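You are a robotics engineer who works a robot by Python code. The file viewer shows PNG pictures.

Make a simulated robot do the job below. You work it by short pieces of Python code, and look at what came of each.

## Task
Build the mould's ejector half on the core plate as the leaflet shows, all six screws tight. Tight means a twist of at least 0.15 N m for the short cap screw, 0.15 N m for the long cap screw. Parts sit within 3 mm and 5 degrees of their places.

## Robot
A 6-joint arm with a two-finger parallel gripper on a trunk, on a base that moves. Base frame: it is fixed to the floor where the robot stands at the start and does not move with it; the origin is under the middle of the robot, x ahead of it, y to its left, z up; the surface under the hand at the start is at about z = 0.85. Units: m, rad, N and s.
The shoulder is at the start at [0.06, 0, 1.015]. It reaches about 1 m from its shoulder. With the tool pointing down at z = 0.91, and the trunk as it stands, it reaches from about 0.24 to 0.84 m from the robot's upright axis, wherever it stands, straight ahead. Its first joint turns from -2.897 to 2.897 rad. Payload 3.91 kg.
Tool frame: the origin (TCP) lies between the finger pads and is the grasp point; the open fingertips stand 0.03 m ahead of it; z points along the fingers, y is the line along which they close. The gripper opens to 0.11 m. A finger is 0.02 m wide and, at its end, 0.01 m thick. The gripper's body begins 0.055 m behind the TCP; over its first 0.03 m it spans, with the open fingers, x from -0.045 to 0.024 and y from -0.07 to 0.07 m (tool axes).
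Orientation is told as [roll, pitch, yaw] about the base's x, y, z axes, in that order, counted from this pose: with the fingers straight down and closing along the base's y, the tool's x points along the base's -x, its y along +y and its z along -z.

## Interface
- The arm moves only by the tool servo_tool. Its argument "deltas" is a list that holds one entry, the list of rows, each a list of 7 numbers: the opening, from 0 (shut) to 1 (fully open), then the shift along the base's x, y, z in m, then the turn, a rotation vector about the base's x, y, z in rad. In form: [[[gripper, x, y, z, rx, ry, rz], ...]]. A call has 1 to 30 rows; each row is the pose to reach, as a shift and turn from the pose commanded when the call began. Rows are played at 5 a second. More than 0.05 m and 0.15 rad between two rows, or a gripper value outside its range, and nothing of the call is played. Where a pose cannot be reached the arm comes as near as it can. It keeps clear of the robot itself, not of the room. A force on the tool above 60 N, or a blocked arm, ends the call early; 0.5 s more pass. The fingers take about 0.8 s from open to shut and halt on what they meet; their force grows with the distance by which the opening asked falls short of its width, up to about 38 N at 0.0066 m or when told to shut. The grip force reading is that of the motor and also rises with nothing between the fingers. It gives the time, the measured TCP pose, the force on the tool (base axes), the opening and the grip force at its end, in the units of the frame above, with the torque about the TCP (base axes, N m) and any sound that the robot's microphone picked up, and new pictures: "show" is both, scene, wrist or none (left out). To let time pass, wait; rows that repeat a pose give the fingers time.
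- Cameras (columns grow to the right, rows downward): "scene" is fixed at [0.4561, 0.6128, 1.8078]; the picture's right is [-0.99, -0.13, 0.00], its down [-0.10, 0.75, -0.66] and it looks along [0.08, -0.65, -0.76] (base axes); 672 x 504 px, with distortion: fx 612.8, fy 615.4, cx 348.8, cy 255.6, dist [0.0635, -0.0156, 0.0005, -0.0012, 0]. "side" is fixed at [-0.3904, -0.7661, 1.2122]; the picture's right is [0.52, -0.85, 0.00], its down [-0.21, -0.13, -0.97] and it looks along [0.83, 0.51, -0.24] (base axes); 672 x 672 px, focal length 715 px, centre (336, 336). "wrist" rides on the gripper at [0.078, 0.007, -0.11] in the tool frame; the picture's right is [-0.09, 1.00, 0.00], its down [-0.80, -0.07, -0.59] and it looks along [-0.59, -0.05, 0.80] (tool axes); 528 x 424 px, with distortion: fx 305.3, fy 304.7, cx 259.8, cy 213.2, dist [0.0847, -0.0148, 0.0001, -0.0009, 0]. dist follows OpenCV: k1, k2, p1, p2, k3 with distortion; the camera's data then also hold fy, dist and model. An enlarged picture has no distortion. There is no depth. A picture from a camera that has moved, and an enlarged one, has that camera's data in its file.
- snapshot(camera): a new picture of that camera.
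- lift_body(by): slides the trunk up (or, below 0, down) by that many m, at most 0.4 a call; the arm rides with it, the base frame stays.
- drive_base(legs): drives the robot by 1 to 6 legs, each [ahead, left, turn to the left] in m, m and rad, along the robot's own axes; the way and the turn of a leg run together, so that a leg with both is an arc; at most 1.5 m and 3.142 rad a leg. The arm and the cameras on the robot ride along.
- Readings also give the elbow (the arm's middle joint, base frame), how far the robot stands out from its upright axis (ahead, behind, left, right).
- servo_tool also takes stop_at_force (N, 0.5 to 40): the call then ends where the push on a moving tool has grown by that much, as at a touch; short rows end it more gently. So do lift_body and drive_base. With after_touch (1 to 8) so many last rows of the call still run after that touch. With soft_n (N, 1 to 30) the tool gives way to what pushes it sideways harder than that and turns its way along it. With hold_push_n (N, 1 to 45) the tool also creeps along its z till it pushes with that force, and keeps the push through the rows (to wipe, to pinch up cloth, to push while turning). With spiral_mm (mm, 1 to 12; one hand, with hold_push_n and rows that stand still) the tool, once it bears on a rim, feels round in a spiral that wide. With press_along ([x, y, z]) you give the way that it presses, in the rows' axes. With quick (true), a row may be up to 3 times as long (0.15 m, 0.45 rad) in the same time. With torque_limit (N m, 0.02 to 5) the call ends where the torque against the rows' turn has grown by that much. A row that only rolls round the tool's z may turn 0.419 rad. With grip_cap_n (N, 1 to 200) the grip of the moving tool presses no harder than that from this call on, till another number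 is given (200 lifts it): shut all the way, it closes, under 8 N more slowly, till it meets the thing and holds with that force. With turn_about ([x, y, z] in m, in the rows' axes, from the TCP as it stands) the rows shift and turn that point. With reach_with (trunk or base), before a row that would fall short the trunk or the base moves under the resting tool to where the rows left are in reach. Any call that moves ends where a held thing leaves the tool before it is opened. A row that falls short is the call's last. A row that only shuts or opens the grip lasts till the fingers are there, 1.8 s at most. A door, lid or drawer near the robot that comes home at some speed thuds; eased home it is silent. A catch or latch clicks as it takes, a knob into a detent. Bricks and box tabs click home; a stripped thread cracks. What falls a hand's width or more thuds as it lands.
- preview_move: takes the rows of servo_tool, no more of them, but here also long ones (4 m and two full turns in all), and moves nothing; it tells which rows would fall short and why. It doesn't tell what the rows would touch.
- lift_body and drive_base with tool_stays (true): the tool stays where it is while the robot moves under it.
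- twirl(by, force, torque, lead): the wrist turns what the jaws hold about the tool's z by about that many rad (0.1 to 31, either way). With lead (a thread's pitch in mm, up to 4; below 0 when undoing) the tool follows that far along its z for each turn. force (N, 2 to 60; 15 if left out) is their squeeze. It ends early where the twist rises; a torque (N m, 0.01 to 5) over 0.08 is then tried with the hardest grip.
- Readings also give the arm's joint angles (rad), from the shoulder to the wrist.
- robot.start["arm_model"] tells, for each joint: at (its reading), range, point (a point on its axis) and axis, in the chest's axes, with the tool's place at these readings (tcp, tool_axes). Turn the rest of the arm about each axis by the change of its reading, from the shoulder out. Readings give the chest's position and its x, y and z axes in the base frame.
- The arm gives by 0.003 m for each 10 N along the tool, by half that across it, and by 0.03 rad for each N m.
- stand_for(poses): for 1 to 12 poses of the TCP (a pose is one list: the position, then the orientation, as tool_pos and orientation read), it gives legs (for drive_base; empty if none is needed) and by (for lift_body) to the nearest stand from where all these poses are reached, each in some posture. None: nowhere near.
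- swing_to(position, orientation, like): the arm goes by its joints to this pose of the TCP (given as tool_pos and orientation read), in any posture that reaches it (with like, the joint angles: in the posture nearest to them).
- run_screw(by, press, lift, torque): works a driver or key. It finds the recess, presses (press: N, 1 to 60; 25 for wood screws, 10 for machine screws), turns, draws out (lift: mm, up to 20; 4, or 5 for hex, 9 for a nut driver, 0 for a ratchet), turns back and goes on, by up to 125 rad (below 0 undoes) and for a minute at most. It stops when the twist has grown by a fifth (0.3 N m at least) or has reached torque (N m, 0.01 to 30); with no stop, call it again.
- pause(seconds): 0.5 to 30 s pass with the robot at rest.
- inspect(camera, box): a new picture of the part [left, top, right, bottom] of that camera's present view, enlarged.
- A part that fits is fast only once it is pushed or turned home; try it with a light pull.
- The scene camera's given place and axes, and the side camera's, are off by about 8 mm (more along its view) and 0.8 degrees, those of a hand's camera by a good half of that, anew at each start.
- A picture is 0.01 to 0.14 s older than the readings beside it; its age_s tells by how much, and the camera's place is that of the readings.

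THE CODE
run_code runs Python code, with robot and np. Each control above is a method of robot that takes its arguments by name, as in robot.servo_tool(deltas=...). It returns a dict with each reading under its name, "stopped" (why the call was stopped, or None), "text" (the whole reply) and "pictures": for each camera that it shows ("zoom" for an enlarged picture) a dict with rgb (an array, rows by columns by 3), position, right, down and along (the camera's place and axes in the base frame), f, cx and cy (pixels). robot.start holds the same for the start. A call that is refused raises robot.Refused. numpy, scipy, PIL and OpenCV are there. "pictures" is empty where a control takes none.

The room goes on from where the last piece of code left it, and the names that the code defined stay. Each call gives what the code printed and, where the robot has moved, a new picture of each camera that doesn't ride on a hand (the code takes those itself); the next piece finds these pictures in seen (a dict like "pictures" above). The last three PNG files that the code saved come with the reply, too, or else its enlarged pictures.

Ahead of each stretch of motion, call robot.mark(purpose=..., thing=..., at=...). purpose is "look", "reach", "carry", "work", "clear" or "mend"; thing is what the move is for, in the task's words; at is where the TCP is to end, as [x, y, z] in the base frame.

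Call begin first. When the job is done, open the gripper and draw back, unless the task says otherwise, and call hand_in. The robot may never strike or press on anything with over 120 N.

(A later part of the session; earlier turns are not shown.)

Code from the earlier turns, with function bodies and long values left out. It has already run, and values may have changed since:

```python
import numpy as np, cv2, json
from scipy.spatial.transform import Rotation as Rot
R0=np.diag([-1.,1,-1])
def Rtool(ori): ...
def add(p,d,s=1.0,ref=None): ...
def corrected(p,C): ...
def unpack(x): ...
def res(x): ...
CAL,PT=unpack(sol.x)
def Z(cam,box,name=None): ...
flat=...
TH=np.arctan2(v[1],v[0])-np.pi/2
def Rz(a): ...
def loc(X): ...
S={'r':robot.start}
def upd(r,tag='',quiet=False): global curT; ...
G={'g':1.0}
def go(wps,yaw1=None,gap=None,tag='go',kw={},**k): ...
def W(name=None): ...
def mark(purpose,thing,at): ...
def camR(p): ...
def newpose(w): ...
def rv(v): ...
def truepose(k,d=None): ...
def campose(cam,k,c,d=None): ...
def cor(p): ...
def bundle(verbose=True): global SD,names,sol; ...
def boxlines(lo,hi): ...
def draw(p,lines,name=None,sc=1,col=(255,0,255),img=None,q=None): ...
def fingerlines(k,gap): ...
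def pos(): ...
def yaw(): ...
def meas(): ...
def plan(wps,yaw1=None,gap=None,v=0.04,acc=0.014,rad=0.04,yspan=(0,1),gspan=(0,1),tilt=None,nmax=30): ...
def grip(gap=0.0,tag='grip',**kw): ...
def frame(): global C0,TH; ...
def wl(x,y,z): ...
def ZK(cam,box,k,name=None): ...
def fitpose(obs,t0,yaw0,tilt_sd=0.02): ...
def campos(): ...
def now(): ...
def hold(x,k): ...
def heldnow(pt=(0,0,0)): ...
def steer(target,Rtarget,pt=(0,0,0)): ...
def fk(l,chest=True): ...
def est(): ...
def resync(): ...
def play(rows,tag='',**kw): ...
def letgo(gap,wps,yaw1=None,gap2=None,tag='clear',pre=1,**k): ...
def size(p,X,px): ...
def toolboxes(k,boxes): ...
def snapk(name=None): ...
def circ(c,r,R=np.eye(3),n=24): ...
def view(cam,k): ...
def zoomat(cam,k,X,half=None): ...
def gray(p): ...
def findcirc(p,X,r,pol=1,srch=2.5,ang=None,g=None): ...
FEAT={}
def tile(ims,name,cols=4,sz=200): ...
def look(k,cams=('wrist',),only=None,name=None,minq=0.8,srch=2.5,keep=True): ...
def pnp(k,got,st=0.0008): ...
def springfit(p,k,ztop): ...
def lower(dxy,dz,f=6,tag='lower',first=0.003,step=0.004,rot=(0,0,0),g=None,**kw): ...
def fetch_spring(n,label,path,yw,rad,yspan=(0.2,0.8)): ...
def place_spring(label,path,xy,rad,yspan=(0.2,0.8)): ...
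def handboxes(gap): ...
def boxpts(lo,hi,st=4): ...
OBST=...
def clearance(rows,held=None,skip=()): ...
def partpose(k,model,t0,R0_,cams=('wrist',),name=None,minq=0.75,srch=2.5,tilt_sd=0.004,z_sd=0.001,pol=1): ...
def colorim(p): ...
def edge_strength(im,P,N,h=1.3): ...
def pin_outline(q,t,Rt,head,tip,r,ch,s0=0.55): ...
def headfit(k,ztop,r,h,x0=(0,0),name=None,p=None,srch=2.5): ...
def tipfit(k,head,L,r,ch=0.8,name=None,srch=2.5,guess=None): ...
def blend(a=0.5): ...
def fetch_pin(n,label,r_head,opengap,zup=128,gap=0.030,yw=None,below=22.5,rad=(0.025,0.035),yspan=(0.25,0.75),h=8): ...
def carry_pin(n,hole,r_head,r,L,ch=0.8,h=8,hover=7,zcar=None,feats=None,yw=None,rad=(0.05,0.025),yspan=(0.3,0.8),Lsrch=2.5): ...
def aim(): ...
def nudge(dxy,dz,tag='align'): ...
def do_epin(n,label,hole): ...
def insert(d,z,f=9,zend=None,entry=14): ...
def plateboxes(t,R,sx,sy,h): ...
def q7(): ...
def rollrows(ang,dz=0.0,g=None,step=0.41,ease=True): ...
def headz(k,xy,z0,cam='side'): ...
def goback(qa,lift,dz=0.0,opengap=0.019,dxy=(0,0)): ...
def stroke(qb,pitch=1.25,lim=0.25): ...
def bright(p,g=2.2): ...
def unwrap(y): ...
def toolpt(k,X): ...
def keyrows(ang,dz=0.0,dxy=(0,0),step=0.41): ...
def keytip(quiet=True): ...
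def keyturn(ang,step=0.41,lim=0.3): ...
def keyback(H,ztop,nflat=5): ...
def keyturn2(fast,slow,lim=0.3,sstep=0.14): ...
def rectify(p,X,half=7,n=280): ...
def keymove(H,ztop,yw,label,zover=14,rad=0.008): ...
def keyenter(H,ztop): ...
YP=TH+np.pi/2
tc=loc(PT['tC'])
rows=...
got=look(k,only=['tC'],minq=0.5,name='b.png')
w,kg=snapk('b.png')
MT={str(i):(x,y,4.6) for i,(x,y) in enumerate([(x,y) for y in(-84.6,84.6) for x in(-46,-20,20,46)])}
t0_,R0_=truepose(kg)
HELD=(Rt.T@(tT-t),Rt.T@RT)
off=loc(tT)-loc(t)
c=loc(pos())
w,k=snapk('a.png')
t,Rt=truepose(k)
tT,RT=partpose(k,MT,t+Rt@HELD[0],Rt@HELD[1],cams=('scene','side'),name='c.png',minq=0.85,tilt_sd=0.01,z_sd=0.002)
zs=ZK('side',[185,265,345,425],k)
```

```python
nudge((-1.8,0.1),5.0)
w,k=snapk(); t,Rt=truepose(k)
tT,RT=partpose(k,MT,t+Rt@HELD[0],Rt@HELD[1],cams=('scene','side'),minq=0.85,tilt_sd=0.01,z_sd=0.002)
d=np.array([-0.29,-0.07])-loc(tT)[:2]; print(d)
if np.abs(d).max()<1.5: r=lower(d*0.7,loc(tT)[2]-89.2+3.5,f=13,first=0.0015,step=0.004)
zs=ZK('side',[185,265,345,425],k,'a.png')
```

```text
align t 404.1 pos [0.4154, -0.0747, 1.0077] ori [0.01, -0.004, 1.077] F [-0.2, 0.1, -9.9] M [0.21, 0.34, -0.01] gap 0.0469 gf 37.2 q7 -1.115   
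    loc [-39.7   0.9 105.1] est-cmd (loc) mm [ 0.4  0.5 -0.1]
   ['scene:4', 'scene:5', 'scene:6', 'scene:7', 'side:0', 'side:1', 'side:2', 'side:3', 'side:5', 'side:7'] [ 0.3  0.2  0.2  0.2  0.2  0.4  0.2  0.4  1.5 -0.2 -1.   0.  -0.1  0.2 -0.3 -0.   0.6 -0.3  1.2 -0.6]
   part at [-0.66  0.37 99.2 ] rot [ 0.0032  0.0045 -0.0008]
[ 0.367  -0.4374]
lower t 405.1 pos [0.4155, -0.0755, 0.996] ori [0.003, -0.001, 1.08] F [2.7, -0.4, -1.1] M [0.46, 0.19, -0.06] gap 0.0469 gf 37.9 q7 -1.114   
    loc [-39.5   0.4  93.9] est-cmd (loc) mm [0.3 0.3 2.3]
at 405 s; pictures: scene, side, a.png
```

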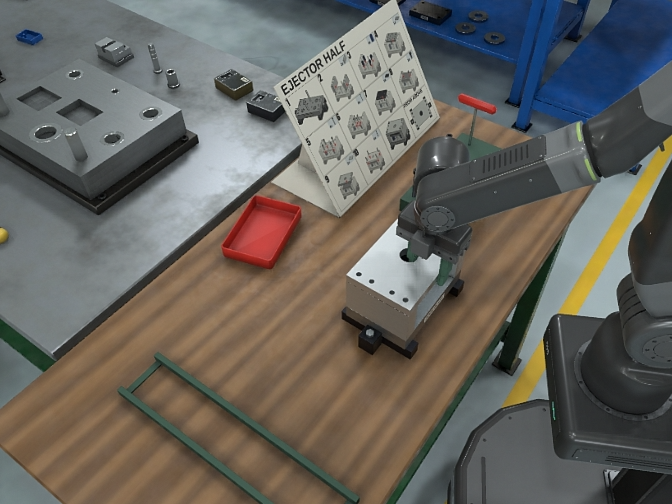

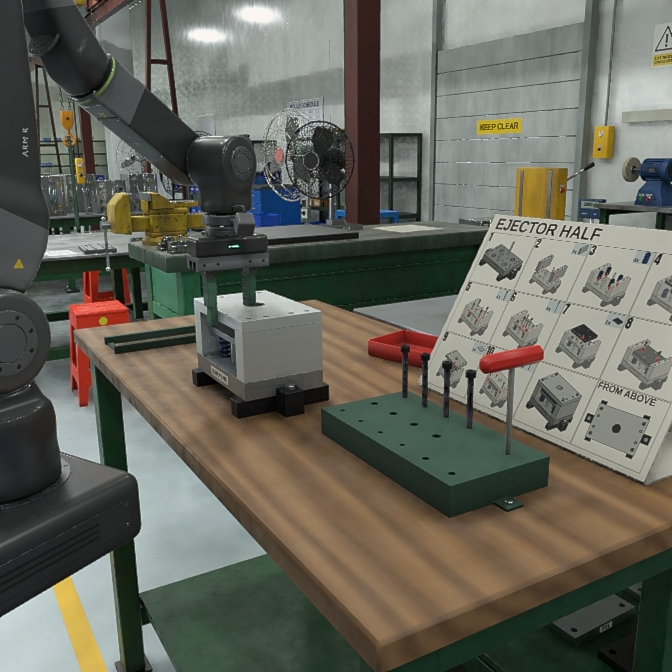

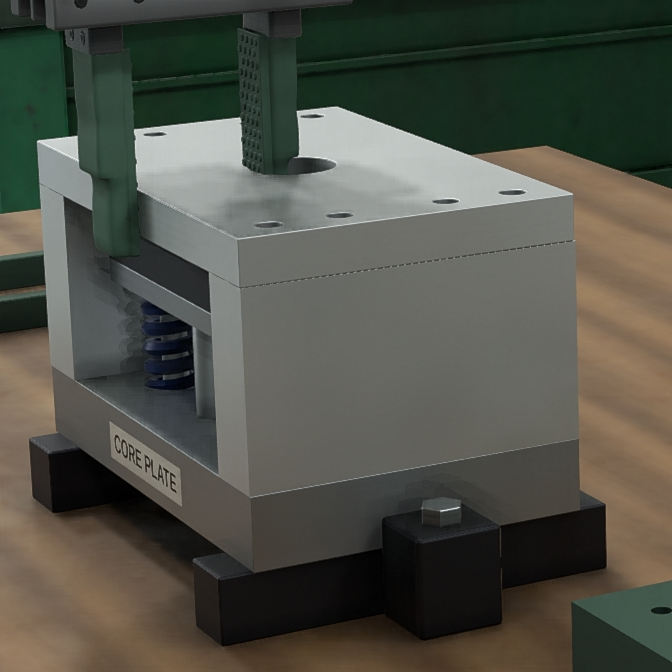

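```python
import inspect as _i
_plan_src=None
def plan(wps,yaw1=None,gap=None,v=0.04,acc=0.014,rad=0.04,yspan=(0,1),gspan=(0,1),tilt=None,nmax=30,wmax=0.145,dyaw=None):
    p0=pos(); P=[p0]+[np.array(w,float) for w in wps]; pts=[P[0]]
    for i in range(1,len(P)-1):
        a,b,c=P[i-1],P[i],P[i+1]; la,lc=np.linalg.norm(b-a),np.linalg.norm(c-b)
        rr=rad[i-1] if hasattr(rad,'__len__') else rad
        ra=min(rr,la*(0.5 if i>1 else 0.9)); rc=min(rr,lc*(0.5 if i<len(P)-2 else 0.9))
        s=b+(a-b)/la*ra; e=b+(c-b)/lc*rc
        for t in np.linspace(0,1,12): pts.append((1-t)**2*s+2*t*(1-t)*b+t*t*e)
    pts.append(P[-1]); pts=np.array(pts)
    L=np.r_[0,np.cumsum(np.linalg.norm(np.diff(pts,axis=0),axis=1))]; tot=max(L[-1],1e-9)
    y0=yaw(); y1=y0 if yaw1 is None else yaw1; Rc=S['Rc']
    if dyaw is not None: y1=y0+dyaw
    keep=tilt is None and yaw1 is None and dyaw is None
    t0=Rot.from_matrix(Rc@(Rz(y0)@R0).T).as_rotvec(); t1=t0 if keep else (np.zeros(3) if tilt is None else np.array(tilt))
    g0=G['g']; g1=g0 if gap is None else gap/0.11
    def sm(x,sp):
        x=np.clip((x-sp[0])/(sp[1]-sp[0]),0,1); return 0.7*x+0.3*(x*x*(3-2*x))
    for n in range(1,200):
        k=np.arange(1,n+1); w=np.minimum(np.minimum(k,n+1-k)*acc,v)
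        if w.sum()<tot-1e-9: continue
        s=np.cumsum(w)/w.sum(); rows=[]
        for si in s:
            p=np.array([np.interp(si*tot,L,pts[:,j]) for j in range(3)]); a=sm(si,yspan)
            Rw=rv(t0+(t1-t0)*a)@Rz(y0+(y1-y0)*a)@R0@Rc.T; w_=Rot.from_matrix(Rw).as_rotvec(); an=np.linalg.norm(w_)
            if an>1e-3:   # keep the turn continuous past half a turn
                u=w_/an; w_=min([u*(an+2*np.pi*m) for m in(-1,0,1)],key=lambda z:abs(z[2]-(y1-y0)*a))
                if abs(w_[2]-(y1-y0)*a)>0.05 or np.abs(w_[:2]).max()>0.1: w_=np.array([0,0,(y1-y0)*a])
            rows.append([g0+(g1-g0)*sm(si,gspan),*(p-p0),*w_])
        rows=np.array(rows); Rr=Rot.from_rotvec(np.vstack([np.zeros(3),rows[:,4:]]))
        if max((Rr[1:]*Rr[:-1].inv()).magnitude().max(),np.linalg.norm(np.diff(np.vstack([np.zeros(3),rows[:,4:]]),axis=0),axis=1).max())<wmax: break
    assert len(rows)<=nmax,len(rows)
    rows[:,0]=np.clip(rows[:,0],0,1)
    return rows
def q1at(X): return -np.arctan2(X[1],X[0]-0.06)
def dyaw_for(X,qt): return (q7()-qt)-(q1at(X)-q1at(pos()))
print(S['r']['joint angles'],q1at(pos()))
w,k=snapk(); t,Rt=truepose(k); tT,RT=partpose(k,MT,wl(-0.3,0,89.2),Rz(TH),cams=('scene','side'),minq=0.85,tilt_sd=0.002,z_sd=0.002)
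for n in list(FEAT):
    if n[0]!='r': FEAT.pop(n)
TN=dict(TFR=0,TfR=1,TbR=2,TBR=3,TFL=4,TfL=5,TbL=6,TBL=7)
for n,i in TN.items(): PT[n]=tT+RT@np.array([*MT[str(i)][:2],0])/1000; FEAT[n]=(4.55 if n[1] in'FB' else 4.4,1)
flat.append(list(TN))
for n in('spacerA','spacerB','dowels','guides','black'): OBST.pop(n,None)
OBST['top']=boxpts([-63,-98,85],[63,98,89])
c=loc(pos()); mark('clear','top plate',wl(c[0],c[1],140)); grip(0.066,'open')
s=loc(PT['L1']); mark('reach','first long cap screw',wl(s[0],s[1],s[2]+22)); S['last']='first long cap screw'
rows=plan([wl(c[0],c[1],155),wl(s[0],s[1],150),wl(s[0],s[1],s[2]+22.5)],None,0.028,dyaw=dyaw_for(PT['L1'],-2.8),rad=[0.02,0.035],gspan=(0.2,0.6),yspan=(0.17,0.8),acc=0.012)
print(len(rows),clearance(rows,skip=('L1','top'))); print(robot.preview_move(deltas=[rows.tolist()])['text'])
play(rows,'toL1'); OBST.pop('L1')
w,k=snapk('a.png'); zt=loc(est())[2]-s[2]; hb,img=headfit(k,zt,6.5,8,srch=3.5,name='b.png')
got=look(k,('scene','side'),only=list(TN),minq=0.85); bundle(False); frame(); print([(n,np.round(loc(PT[n]),2).tolist()) for n in TN])
```

```text
[0.031, 0.307, 0.0, 1.84, 0.003, 0.997, -1.114] 0.21036003967329944
   ['scene:4', 'scene:5', 'scene:6', 'scene:7', 'side:0', 'side:1', 'side:2', 'side:3', 'side:5', 'side:7'] [ 0.4  0.1  0.1  0.4  0.2  0.4  0.2  0.6  0.6 -0.3 -0.5  0.  -0.3  0.1  0.2  0.   0.5 -0.2  1.5 -0.6]
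   part at [-0.79 -0.22 89.03] rot [ 0.0006 -0.0002 -0.001 ]
open t 406.1 pos [0.4137, -0.0759, 0.9968] ori [0.003, -0.003, 1.08] F [0.4, -0.3, 0.1] M [0.03, 0.0, 0.01] gap 0.0657 gf 0.1 q7 -1.115   
    loc [-40.7  -0.4  95. ] est-cmd (loc) mm [-0.9 -0.4  3.4]
    ['mean force: [0.39, 0.58, -3.03]']
17 {'L2': (np.float64(12.5), 16)}
every row is in reach
toL1 t 410.7 pos [0.449, -0.3524, 0.9828] ori [0.002, -0.003, 2.241] F [-0.7, 0.2, 0.2] M [-0.03, 0.0, -0.03] gap 0.0279 gf 0.0 q7 -2.848   
    loc [ 120.2 -226.8   80.3] est-cmd (loc) mm [0.1 0.8 1.4]
   head at [-0.63  0.49] score 3.4
   scene TFR [-0.03  0.01] s 10.0 r 4.65 fr 1.00
   scene TfR [-0.04 -0.  ] s 9.9 r 4.50 fr 1.00
   scene TbR [-0.05 -0.  ] s 9.8 r 4.50 fr 1.00
   scene TBR [-0.06 -0.02] s 10.6 r 4.70 fr 1.00
   scene TFL [ 0.17 -0.05] s 10.1 r 4.70 fr 1.00
   scene TfL [ 0.17 -0.05] s 10.0 r 4.50 fr 1.00
   scene TbL [ 0.17 -0.09] s 10.5 r 4.55 fr 1.00
   scene TBL [ 0.16 -0.1 ] s 11.0 r 4.75 fr 1.00
   side TFR [-0.12 -0.03] s 9.8 r 4.35 fr 1.00
   side TfR [-0.19 -0.03] s 9.6 r 4.10 fr 1.00
   side TbR [-0.21  0.02] s 9.5 r 4.05 fr 1.00
   side TBR [-0.21  0.05] s 9.3 r 4.20 fr 1.00
   side TFL [-0.28  0.07] s 9.9 r 4.20 fr 1.00
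   side TfL [-0.22  0.1 ] s 9.8 r 4.00 fr 1.00
   side TbL [-0.33  0.11] s 9.7 r 4.00 fr 1.00
   side TBL [-0.35  0.17] s 9.5 r 4.15 fr 1.00
[('TFR', [-46.95, -84.65, 89.02]), ('TfR', [-20.98, -84.66, 89.03]), ('TbR', [19.01, -84.74, 89.02]), ('TBR', [45.01, -84.78, 89.01]), ('TFL', [-46.95, 84.37, 89.06]), ('TfL', [-20.92, 84.3, 89.04]), ('TbL', [19.03, 84.25, 89.06]), ('TBL', [45.03, 84.2, 89.05])]
at 411 s; pictures: scene, side, a.png, b.png
```

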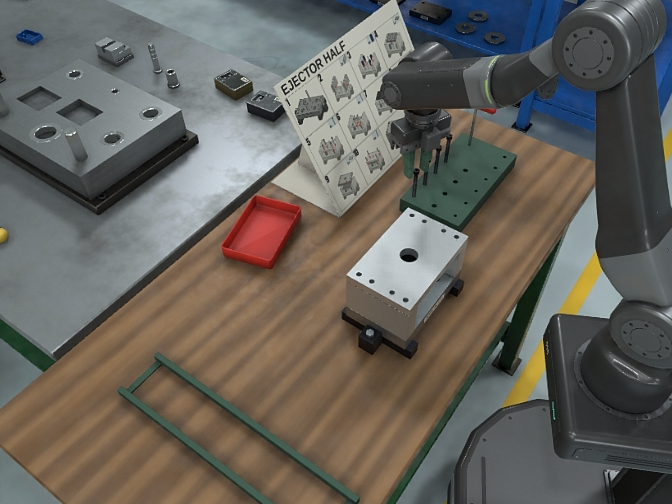

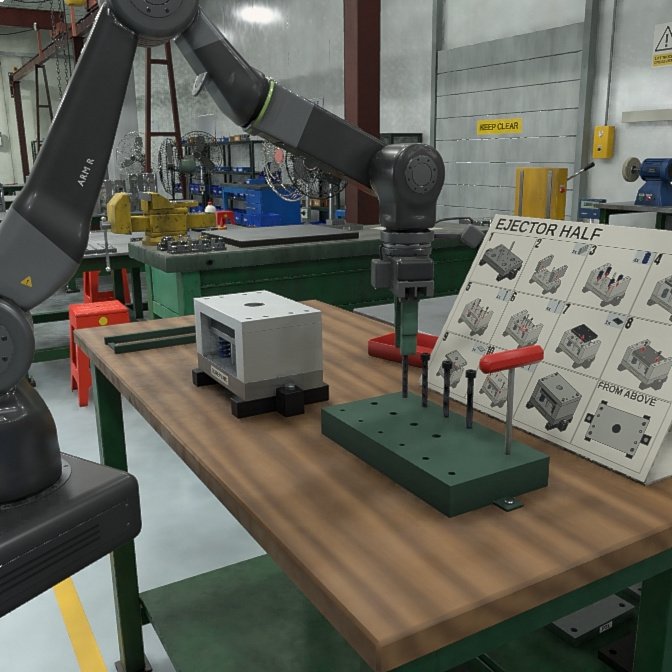

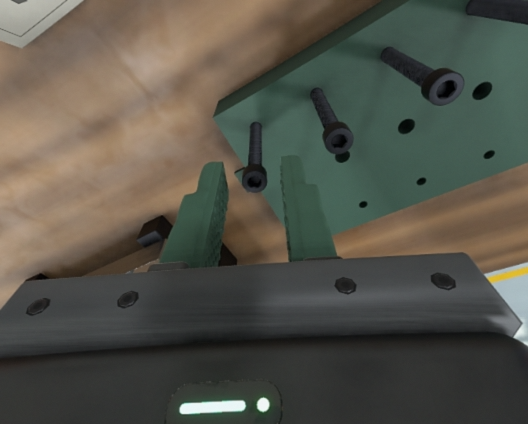

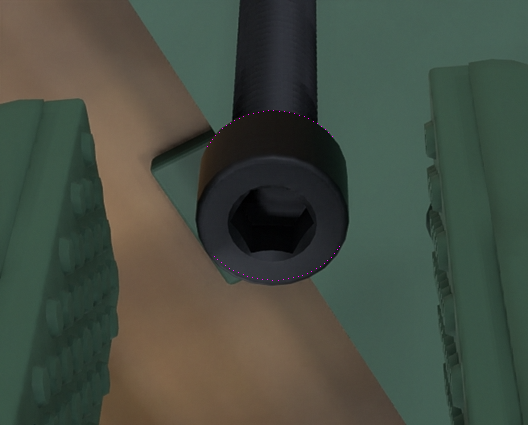

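```python
def carry_long(n,hole,L=103.0,hover=11):
    grip(); blend(0.6)
    w,kg=snapk(); zt=loc(est())[2]-loc(PT[n])[2]-0.3
    hb,_=headfit(kg,zt,6.5,8)
    H=loc(PT[hole]); dy=dyaw_for(PT[hole],-2.85); off=Rz(yaw()+dy-TH)@R0@np.array([hb[0],0,0]); c=loc(pos()); zc=117+zt+L
    mark('carry',S['last'],wl(H[0],H[1],H[2]+14+zt))
    rows=plan([wl(c[0],c[1],zc),wl(H[0]-off[0],H[1]-off[1],zc),wl(H[0]-off[0],H[1]-off[1],H[2]+hover+zt+L)],dyaw=dy,rad=[0.06,0.014],yspan=(0.3,0.95),acc=0.011)
    print('   ',{k_:v[0].item() for k_,v in clearance(rows,([-4,-4,30],[4,4,zt+L])).items() if v[0]<12})
    play(rows,'carry'); S['pin']=dict(zt=zt,L=L,r=4.0,ch=1.2,rh=6.5,h=8,hole=hole,feats=list(TN))
    return aim()
d,z=carry_long('L1','TFL'); print(d,z)
P=S['pin']; k=P['k']; t,Rt=truepose(k); zs=ZK('side',[160,205,272,317],k)
_=draw(zs,circ(t+Rt@P['tip']/1000,4)+circ(t+Rt@np.array([*P['head'],P['zt']])/1000,6.5),'c.png',1.5)
```

```text
grip t 411.5 pos [0.4487, -0.3523, 0.9826] ori [0.002, -0.005, 2.241] F [-0.3, -0.2, -0.1] M [0.01, 0.01, -0.01] gap 0.0122 gf 37.7 q7 -2.85   
    loc [ 119.8 -226.8   80.2] est-cmd (loc) mm [-0.2  0.8  1.3]
    ['mean force: [0.06, -0.23, 0.11]']
   head at [-0.47 -0.05] score 3.9
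    {'top': 11.1}
carry t 415.8 pos [0.4495, 0.0019, 1.1295] ori [0.006, -0.004, 2.976] F [-0.4, 0.8, -1.2] M [0.04, 0.03, 0.01] gap 0.0122 gf 38.1 q7 -2.8   
    loc [-46.   84.7 227.4] est-cmd (loc) mm [0.5 0.2 0.8]
   wrist TFR [0.06 0.11] s 10.4 r 4.75 fr 1.00
   wrist TfR [0.1  0.05] s 9.8 r 4.55 fr 1.00
   wrist TbR [0.07 0.03] s 9.5 r 4.55 fr 1.00
   wrist TfL [ 0.   -0.21] s 9.5 r 4.60 fr 1.00
   wrist TbL [ 0.07 -0.18] s 8.6 r 4.55 fr 0.90
  tcp by sight [-46.36  84.58 227.34] by readings [-45.96  84.67 227.4 ] res [-0.1 -0.4 -0.2 -0.1  0.2 -0.1  0.1  0.5 -0.1  0.1]
   head at [-0.4  -0.26] score 4.5
   tip at [  0.25   0.18 126.51] score 8.3
   tip [-46.35  83.69 100.84] head [-46.87  84.55 203.84] hole [-46.95  84.37  89.06]
[-0.6072  0.6785] 227.3445835864377
at 416 s; pictures: scene, side, a.png, b.png, c.png
```

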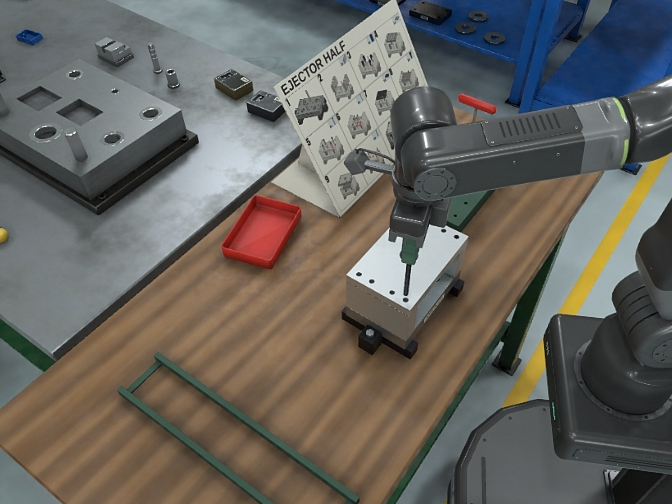

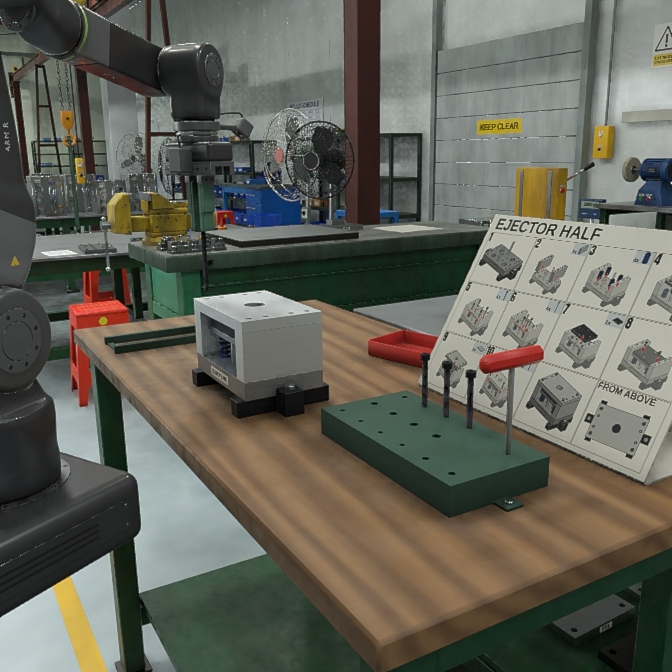

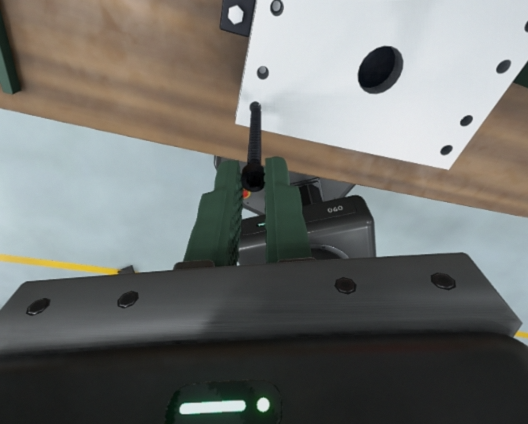

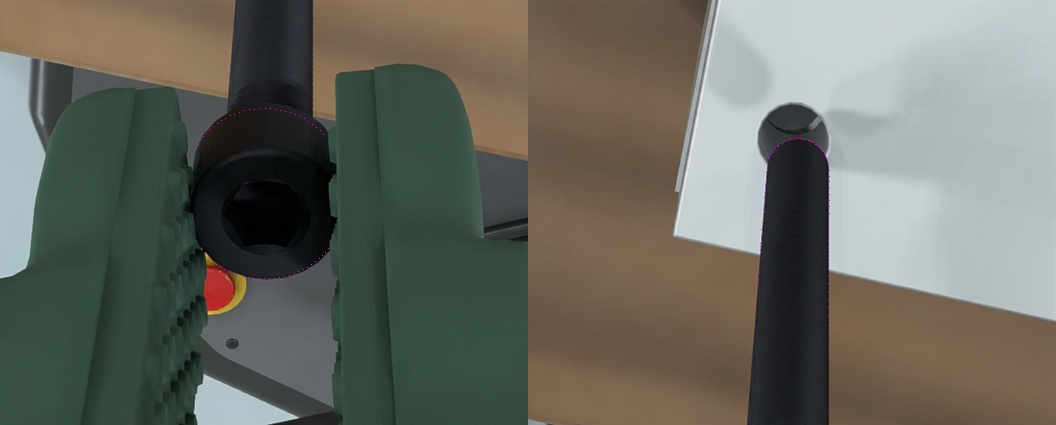

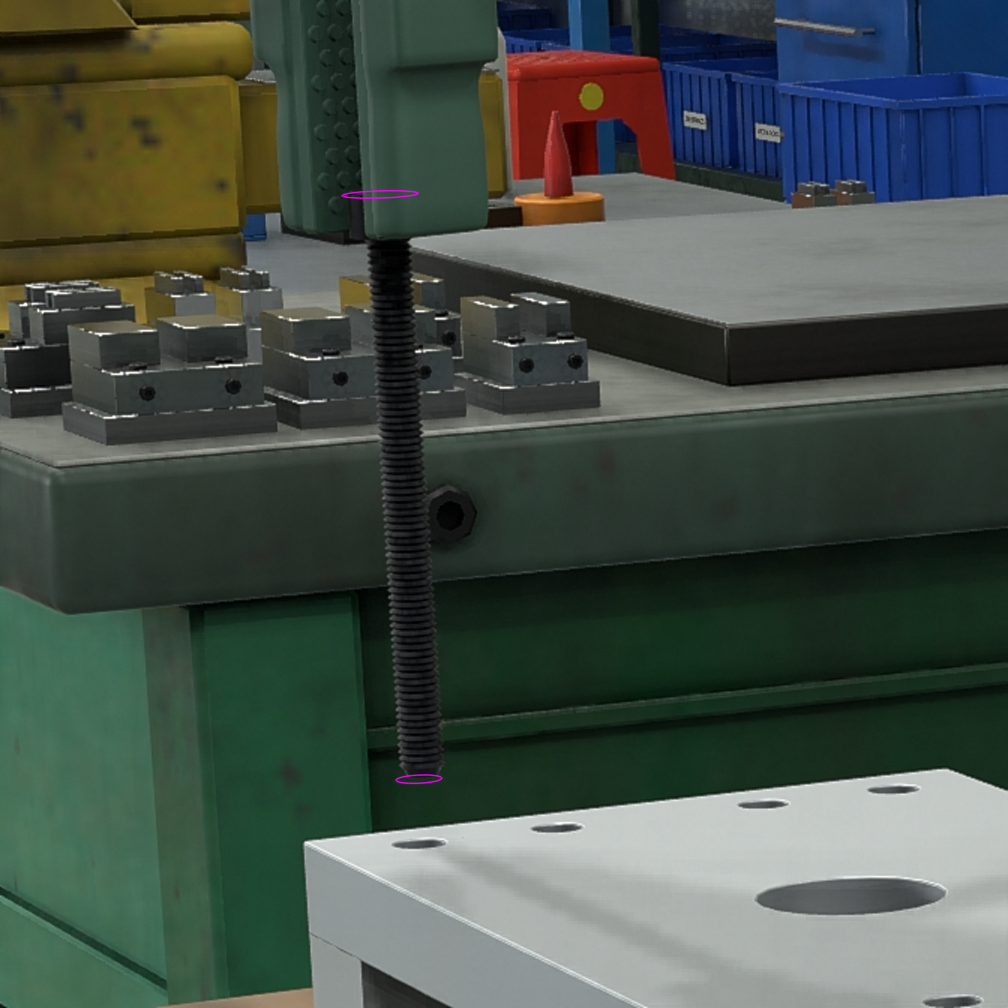

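```python
def insert_long(d,z):
    P=S['pin']; zend=P['zt']+P['L']-3.5
    insert(np.array(d)+[0.25,0],z,f=8,zend=zend)
    ztip=loc(est())[2]-P['zt']-P['L']; print('   tip z',ztip); return ztip
ztip=insert_long(d,z)
w,k=snapk('a.png'); zs=ZK('side',[160,235,272,347],k,'c.png')
```

```text
insert t 420.4 pos [0.4481, 0.0024, 1.0267] ori [0.005, 0.0, 2.976] F [1.0, -0.9, 5.9] M [0.03, 0.02, 0.05] gap 0.0121 gf 38.2 q7 -2.798   
    loc [-47.1  84.5 124.6] est-cmd (loc) mm [-0.5  0.2  2.4]
   tip z -1.8974958548198941
at 420 s; pictures: scene, side, a.png, c.png
```

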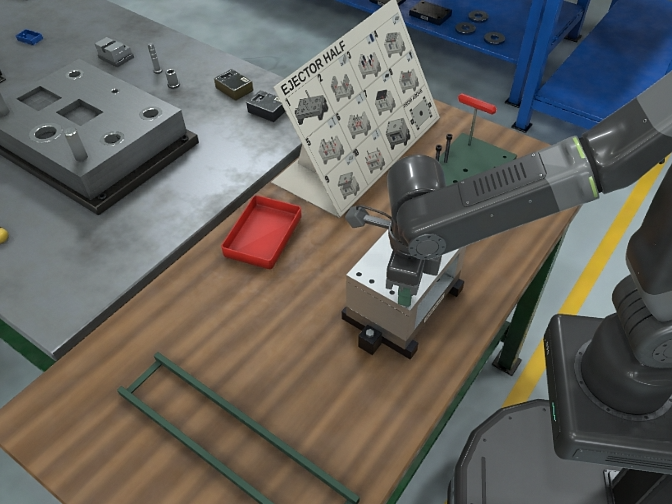

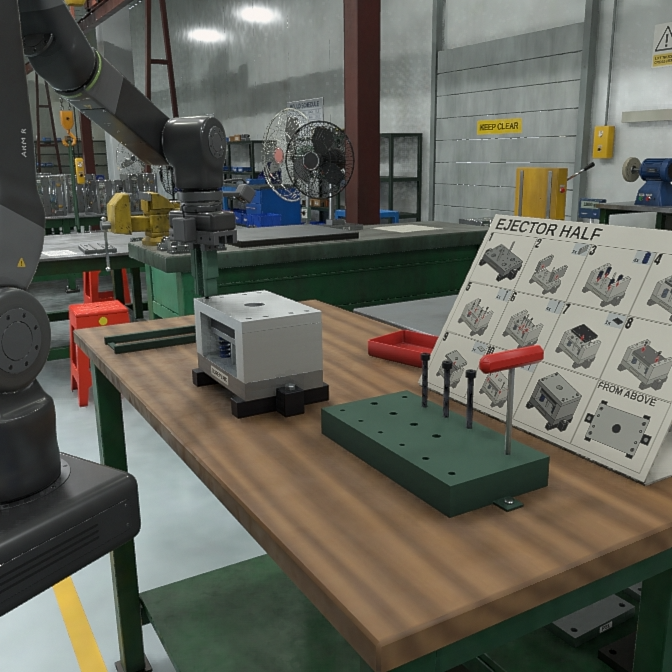

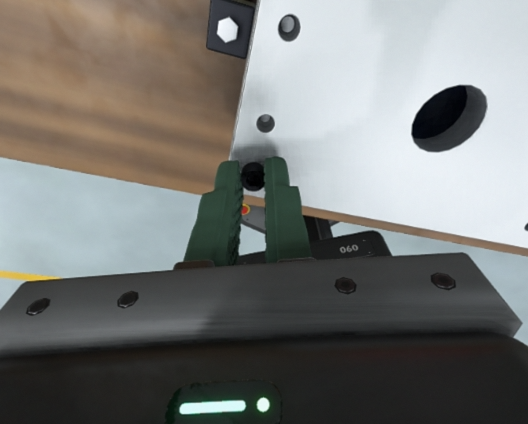

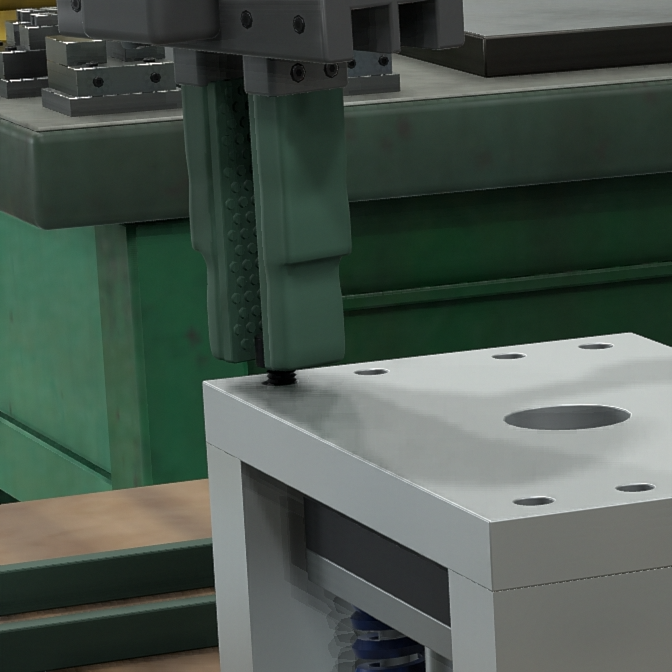

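```python
def windback(qa,dz=0.0,dxy=(0,0),opengap=0.019):
    g=opengap/0.11; rows=rollrows(qa-q7(),dz=dz,g=g); n=len(rows); d=Rz(TH)@np.array([dxy[0],dxy[1],0])/1000
    for i,r_ in enumerate(rows): r_[1]+=d[0]*(i+1)/n; r_[2]+=d[1]*(i+1)/n
    return play([[g,0,0,0,0,0,0]]+rows+[[0]+rows[-1][1:]],'wind back')
def rundown(label,hole,zfloor=120.8,need=25.1):
    H=loc(PT[hole]); mark('work',label,wl(H[0],H[1],zfloor)); tot=0
    for i in range(6):
        if i:
            rest=max(need-tot,0.5); qa=max(-2.88,2.88-(rest+1.6)) if rest<4 else -2.88
            if rest<4: qa=-2.88+0*qa
            e=(H[:2]+[0.4,0]-loc(est())[:2]); r=windback(qa,dxy=np.clip(0.4*e,-0.6,0.6))
            if r['stopped']: return tot
        qa=q7(); ang=2.88-qa
        if tot+ang>need+1.5: ang=max(need+1.5-tot,1.5)
        dz=float(np.clip(loc(pos())[2]-zfloor,0,ang/2/np.pi*1.25*(1 if i else 0.3)))
        r=play(rollrows(ang,dz=dz),'stroke',torque_limit=0.12); tot+=q7()-qa; print('    total',round(tot,2))
        if r['stopped'] or tot>need+1.2: break
    return tot
tot=rundown('first long cap screw','TFL')
w,k=snapk('a.png'); zs=ZK('side',[160,235,272,347],k,'c.png')
```

```text
stroke t 423.6 pos [0.4501, 0.0016, 1.0251] ori [0.006, -0.002, -2.696] F [0.4, -1.9, 4.7] M [-0.02, 0.04, 0.0] gap 0.0121 gf 37.8 q7 2.875   
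    loc [-45.8  84.4 123.3] est-cmd (loc) mm [0.7 0.  1.4]
    total 5.67
wind back t 429.2 pos [0.4483, 0.0005, 1.0245] ori [0.001, -0.001, 3.059] F [-0.3, -2.8, 0.4] M [-0.02, -0.01, 0.02] gap 0.0119 gf 38.5 q7 -2.883   
    loc [-46.6  83.6 122.5] est-cmd (loc) mm [ 0.3 -0.8  0.6]
stroke t 432.6 pos [0.4503, -0.0005, 1.023] ori [0.003, -0.004, -2.707] F [0.6, -0.3, 1.2] M [0.0, -0.05, 0.03] gap 0.0119 gf 38.3 q7 2.883   
    loc [-45.3  83.4 121. ] est-cmd (loc) mm [ 1.5 -0.9  0.2]
    total 11.44
wind back t 437.4 pos [0.4481, 0.0012, 1.0225] ori [0.004, -0.001, 3.056] F [0.3, -1.7, 0.6] M [0.02, -0.04, -0.02] gap 0.0118 gf 37.7 q7 -2.88   
    loc [-47.   83.8 120.5] est-cmd (loc) mm [ 0.4 -0.9 -0.3]
stroke t 440.9 pos [0.4485, 0.0004, 1.0218] ori [0.007, -0.006, -2.708] F [0.9, -3.1, -0.8] M [-0.06, 0.07, 0.03] gap 0.0118 gf 37.5 q7 2.889   
    loc [-46.2  83.3 119.6] est-cmd (loc) mm [ 1.2 -1.4 -1.2]
    total 17.21
wind back t 445.4 pos [0.448, 0.0018, 1.022] ori [0.004, -0.004, 3.068] F [-1.0, -2.0, 0.2] M [-0.05, -0.03, -0.01] gap 0.0117 gf 37.9 q7 -2.889   
    loc [-47.1  84.  120. ] est-cmd (loc) mm [ 0.4 -1.2 -0.8]
stroke t 449.3 pos [0.4493, -0.0001, 1.0213] ori [0.007, -0.008, -2.361] F [2.4, -4.2, 0.1] M [-0.02, 0.0, 0.01] gap 0.0118 gf 37.8 q7 2.541 STOP stopped in row 15: the torque grew by the amount asked; the commanded pose is now the measured one 
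    loc [-45.8  83.2 119.4] est-cmd (loc) mm [ 1.7 -2.  -1.4]
    total 22.64
at 449 s; pictures: scene, side, a.png, c.png
```

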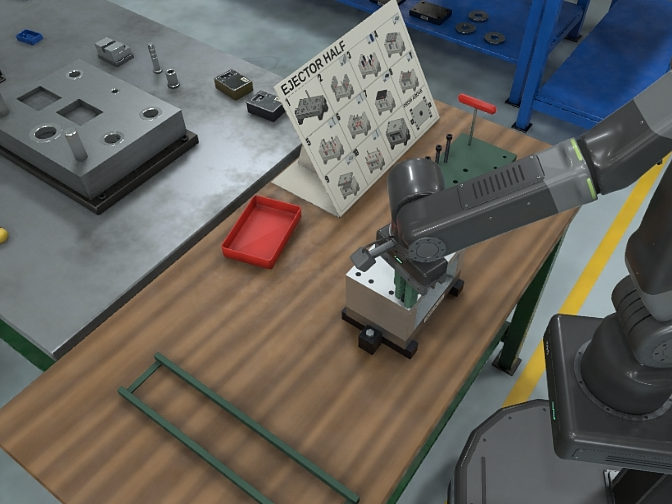

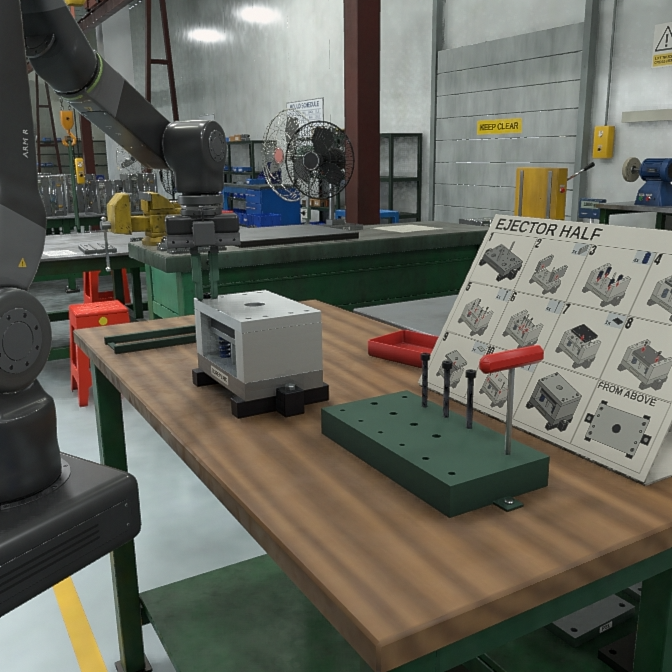

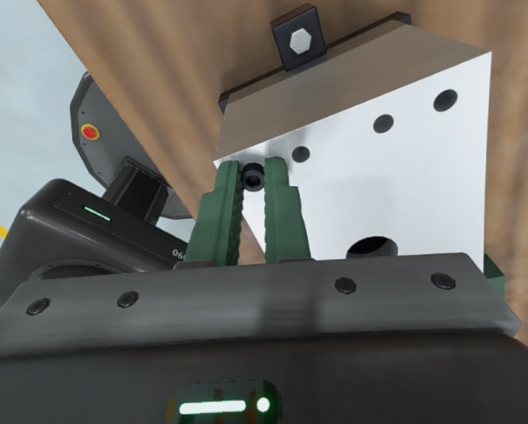

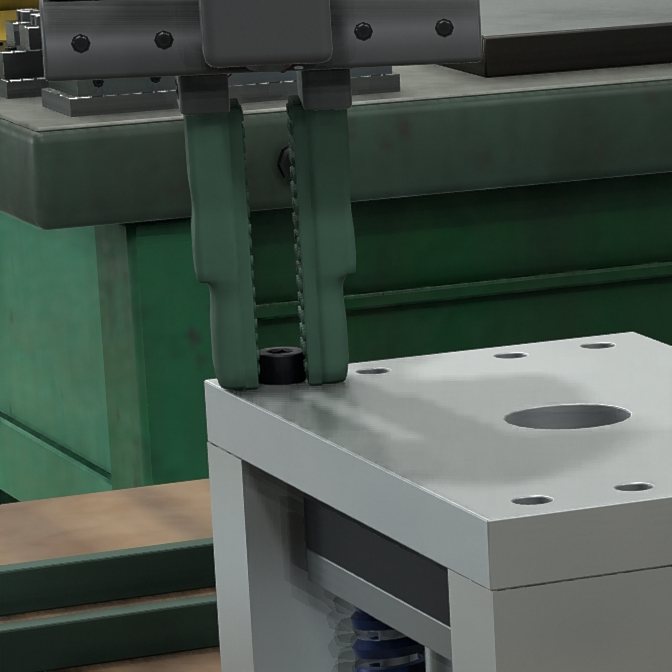

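```python
def retop(k):
    import io,contextlib
    with contextlib.redirect_stdout(io.StringIO()):
        M={n:MT[str(TN[n])] for n in TN if n in FEAT}
        tT,RT=partpose(k,M,wl(-0.6,-0.2,89.05),Rz(TH),cams=('scene','side'),minq=0.85,tilt_sd=0.0005,z_sd=0.0002)
    for n,i in TN.items(): PT[n]=tT+RT@np.array([*MT[str(i)][:2],0])/1000
    print('   top plate',np.round(loc(tT),2),Rot.from_matrix(Rz(TH).T@RT).as_rotvec()[2])
def fetch_long(n,label):
    c=loc(pos()); mark('clear',S['last'],wl(c[0],c[1],150)); grip(0.022,'open')
    s=loc(PT[n]); mark('reach',label,wl(s[0],s[1],s[2]+22)); S['last']=label
    rows=plan([wl(c[0],c[1],155),wl(s[0],s[1],150),wl(s[0],s[1],s[2]+22)],None,0.028,dyaw=dyaw_for(PT[n],-2.78),rad=[0.015,0.03],gspan=(0.2,0.6),yspan=(0.07,0.84),acc=0.012,wmax=0.42)
    cl=clearance(rows,skip=(n,'top')); print('   ',len(rows),{k_:v[0].item() for k_,v in cl.items()}); assert min([v[0] for v in cl.values()]+[99])>3
    play(rows,'to '+n,quick=True); OBST.pop(n)
    w,k=snapk('a.png'); zt=loc(est())[2]-s[2]; hb,img=headfit(k,zt,6.5,8,srch=3.5,name='b.png'); retop(k); return hb
def headobst(hole):
    FEAT.pop(hole); c=loc(PT[hole]); OBST[hole]=boxpts([c[0]-6.5,c[1]-6.5,89],[c[0]+6.5,c[1]+6.5,97])
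FEAT.pop('TFL')
hb=fetch_long('L2','second long cap screw'); FEAT['TFL']=0; headobst('TFL')
if np.abs(hb).max()<3:
    d,z=carry_long('L2','TBL'); print(d,z)
```

```text
open t 450.1 pos [0.4478, 0.0011, 1.021] ori [0.007, -0.007, -2.354] F [0.6, -0.5, 0.5] M [0.0, -0.01, 0.0] gap 0.0217 gf 0.0 q7 2.536   
    loc [-47.3  83.7 119.3] est-cmd (loc) mm [-1.5  0.5 -0.1]
    ['mean force: [1.19, -1.74, -0.57]']
    19 {'L3': 12.8}
to L2 t 454.9 pos [0.427, -0.3903, 0.982] ori [0.0, 0.001, 2.141] F [0.2, -0.2, 0.5] M [0.0, 0.03, -0.02] gap 0.0278 gf 0.0 q7 -2.84   
    loc [ 118.4 -272.4   80. ] est-cmd (loc) mm [-1.7  0.1  1.6]
   head at [ 0.35 -0.7 ] score 3.5
   top plate [-0.49  0.53 89.02] -0.005264408590858731
grip t 455.7 pos [0.4272, -0.3908, 0.9815] ori [0.0, 0.0, 2.141] F [0.5, 0.0, 0.3] M [0.06, 0.01, -0.01] gap 0.0121 gf 38.1 q7 -2.838   
    loc [ 119.3 -272.7   79.8] est-cmd (loc) mm [-0.7 -0.2  1.4]
    ['mean force: [-0.09, 0.27, -0.03]']
   head at [ 0.3  -0.12] score 4.1
    {'top': 11.0}
carry t 459.9 pos [0.5282, -0.041, 1.1282] ori [0.001, -0.003, 2.881] F [-0.2, -0.6, -0.9] M [-0.04, 0.02, 0.01] gap 0.0121 gf 38.5 q7 -2.826   
    loc [ 44.   85.1 226.4] est-cmd (loc) mm [-1.7  0.3  0.3]
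   wrist TFR [-0.16 -0.54] s 10.4 r 4.70 fr 1.00
   wrist TfR [-0.09 -0.56] s 10.5 r 4.55 fr 1.00
   wrist TbR [-0.08 -0.56] s 9.9 r 4.55 fr 1.00
   wrist TBR [-0.03 -0.55] s 9.9 r 4.80 fr 1.00
  tcp by sight [ 43.37  84.63 226.5 ] by readings [ 44.    85.1  226.43] res [ 0.2 -0.  -0.   0.1 -0.   0.1 -0.2  0. ]
   head at [-0.05 -0.19] score 7.4
   tip at [  0.25   0.18 126.1 ] score 9.8
   tip [ 43.44  84.49 100.39] head [ 43.24  84.8  203.4 ] hole [45.95 84.89 89.03]
[2.5183 0.3959] 226.4950611463915
at 460 s; pictures: scene, side, a.png, b.png
```

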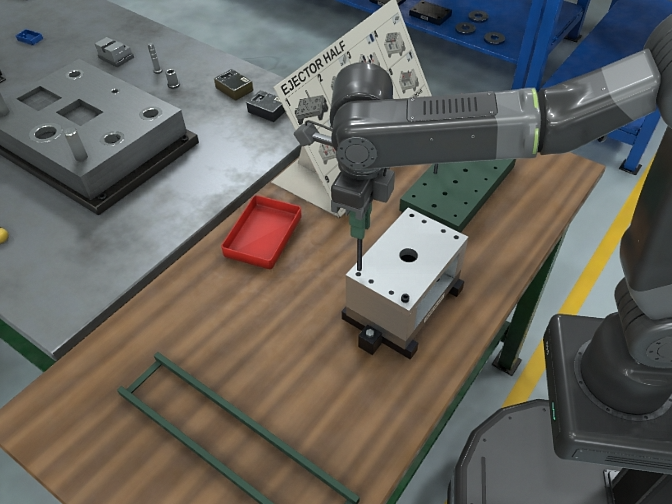

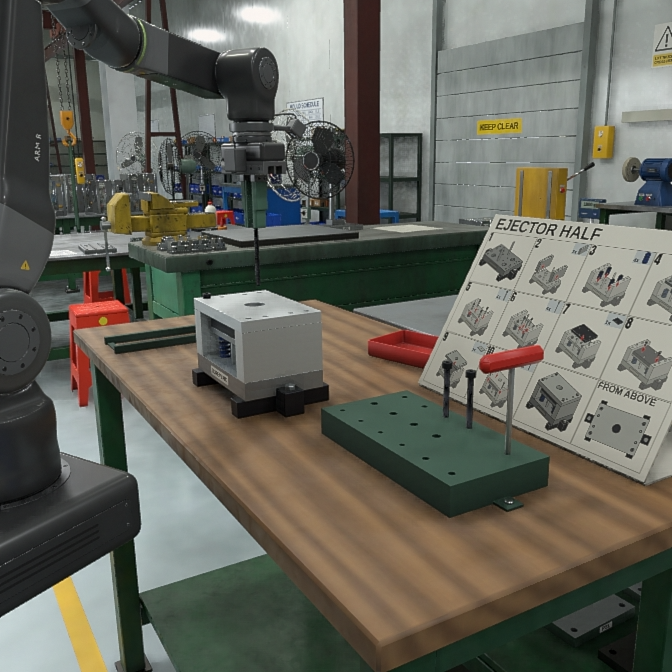

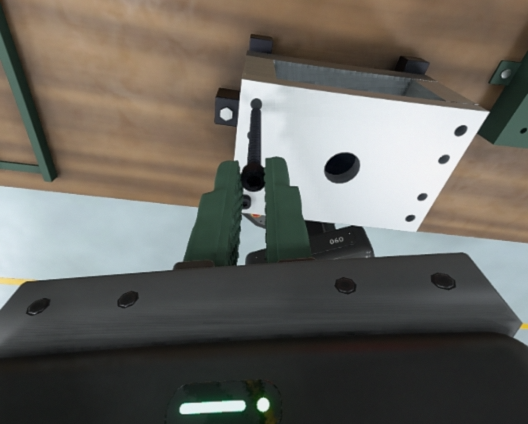

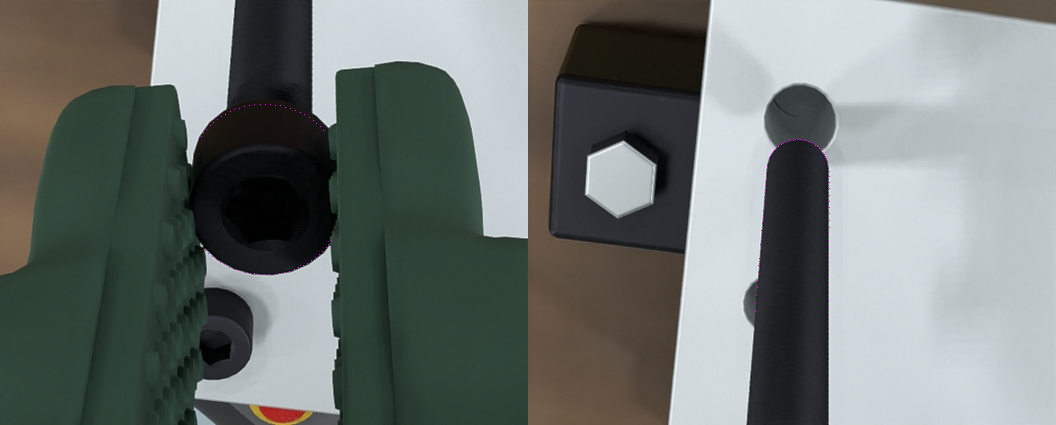

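```python
def reaim():
    P=S['pin']; w,k=snapk(); got=look(k,minq=0.85,only=[n for n in TN if n!=P['hole']]); t,Rt=pnp(k,got); P['k']=k
    T=loc(t+Rt@P['tip']/1000); H=loc(PT[P['hole']]); print('   tip',np.round(T,2),'hole',np.round(H,2)); return H[:2]-T[:2],loc(t)[2]
def set_long(d,z,label,hole):
    if np.abs(d).max()>1.3:
        nudge(d*0.85,7); d,z=reaim()
    if np.abs(d).max()>1.6: return None
    ztip=insert_long(d-[0.25,0],z)
    if abs(ztip+1.5)<2.5:
        return rundown(label,hole,zfloor=122.0,need=23.0)
tot=set_long(d,z,'second long cap screw','TBL'); print(tot)
w,k=snapk('a.png'); zs=ZK('side',[205,235,317,347],k,'c.png')
```

```text
align t 460.8 pos [0.5302, -0.0409, 1.1201] ori [0.0, 0.005, 2.889] F [0.1, 0.3, -1.2] M [-0.03, 0.05, 0.01] gap 0.0121 gf 38.1 q7 -2.834   
    loc [ 46.   85.8 218.7] est-cmd (loc) mm [-1.9  0.6 -0.4]
   wrist TFR [ 0.23 -0.17] s 10.3 r 4.70 fr 1.00
   wrist TfR [ 0.3  -0.24] s 10.3 r 4.55 fr 1.00
   wrist TbR [ 0.38 -0.29] s 10.4 r 4.60 fr 1.00
   wrist TBR [ 0.44 -0.35] s 10.2 r 4.80 fr 1.00
  tcp by sight [ 45.17  85.64 218.35] by readings [ 45.95  85.8  218.68] res [ 0.4 -0.1  0.1  0.1 -0.1  0.  -0.3  0.1]
   tip [45.81 85.56 92.25] hole [45.95 84.89 89.03]
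insert t 465.5 pos [0.5301, -0.0423, 1.0263] ori [0.001, -0.005, 2.885] F [-2.2, -0.2, -0.9] M [0.02, -0.02, -0.02] gap 0.0121 gf 38.2 q7 -2.836 STOP stopped in row 17: the force on the tool changed by as much as was asked; the commanded pose now lies on the row's line, as far along as the tool got 
    loc [ 46.1  84.8 124.7] est-cmd (loc) mm [-2.4  0.5  1.3]
   tip z -1.3747631188038127
stroke t 468.7 pos [0.5309, -0.0426, 1.0253] ori [-0.006, 0.0, -2.835] F [-5.3, 0.6, -1.1] M [-0.02, 0.18, 0.0] gap 0.0121 gf 37.8 q7 2.878   
    loc [ 46.9  84.4 123.5] est-cmd (loc) mm [ 0.8 -0.4 -0.8]
    total 5.71
wind back t 474.2 pos [0.5321, -0.0433, 1.025] ori [0.002, 0.004, 2.925] F [-0.9, -2.0, -0.2] M [-0.02, 0.05, -0.04] gap 0.0115 gf 38.4 q7 -2.873   
    loc [ 47.9  85.  123.7] est-cmd (loc) mm [ 2.  -0.  -0.6]
stroke t 477.6 pos [0.5311, -0.0433, 1.0247] ori [-0.007, 0.002, -2.825] F [-2.0, 0.2, -0.4] M [0.02, 0.01, -0.03] gap 0.0115 gf 37.7 q7 2.871   
    loc [ 47.1  84.6 122.8] est-cmd (loc) mm [ 1.2 -0.4 -0.5]
    total 11.46
wind back t 482.4 pos [0.5317, -0.042, 1.0253] ori [0.002, 0.007, 2.929] F [0.2, -2.7, 1.4] M [-0.07, 0.0, 0.01] gap 0.012 gf 37.7 q7 -2.876   
    loc [ 47.1  85.3 123.6] est-cmd (loc) mm [1.6 0.2 0.3]
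stroke t 485.9 pos [0.5323, -0.042, 1.0225] ori [-0.006, 0.001, -2.831] F [0.2, -3.1, 0.1] M [-0.01, -0.02, 0.01] gap 0.012 gf 38.2 q7 2.876   
    loc [ 47.6  85.7 121.3] est-cmd (loc) mm [ 2.   0.6 -0.8]
    total 17.21
wind back t 490.6 pos [0.5308, -0.0426, 1.0245] ori [0.004, 0.004, 2.924] F [-0.4, -2.0, -0.2] M [-0.03, 0.0, 0.02] gap 0.0112 gf 38.2 q7 -2.873   
    loc [ 46.8  84.7 122.7] est-cmd (loc) mm [ 1.7 -0.1  0.6]
stroke t 494.1 pos [0.5313, -0.0421, 1.0225] ori [-0.007, 0.007, -2.828] F [-1.2, -0.4, 0.6] M [0.03, 0.04, 0.03] gap 0.0112 gf 38.4 q7 2.871   
    loc [ 46.9  84.9 120.9] est-cmd (loc) mm [ 1.8  0.1 -1.1]
    total 22.95
wind back t 498.6 pos [0.5304, -0.0423, 1.0229] ori [0.0, -0.002, 2.921] F [-1.1, -1.7, -1.0] M [0.0, -0.01, 0.0] gap 0.0123 gf 37.8 q7 -2.873   
    loc [ 46.2  84.8 121.8] est-cmd (loc) mm [ 1.3  0.  -0.2]
stroke t 499.8 pos [0.5307, -0.042, 1.0226] ori [0.004, 0.01, 1.375] F [-0.6, 0.8, 0.0] M [-0.08, -0.04, 0.09] gap 0.0123 gf 38.0 q7 -1.318   
    loc [ 46.6  85.3 121.4] est-cmd (loc) mm [ 1.8  0.5 -0.6]
    total 24.51
24.509
at 500 s; pictures: scene, side, a.png, c.png
```

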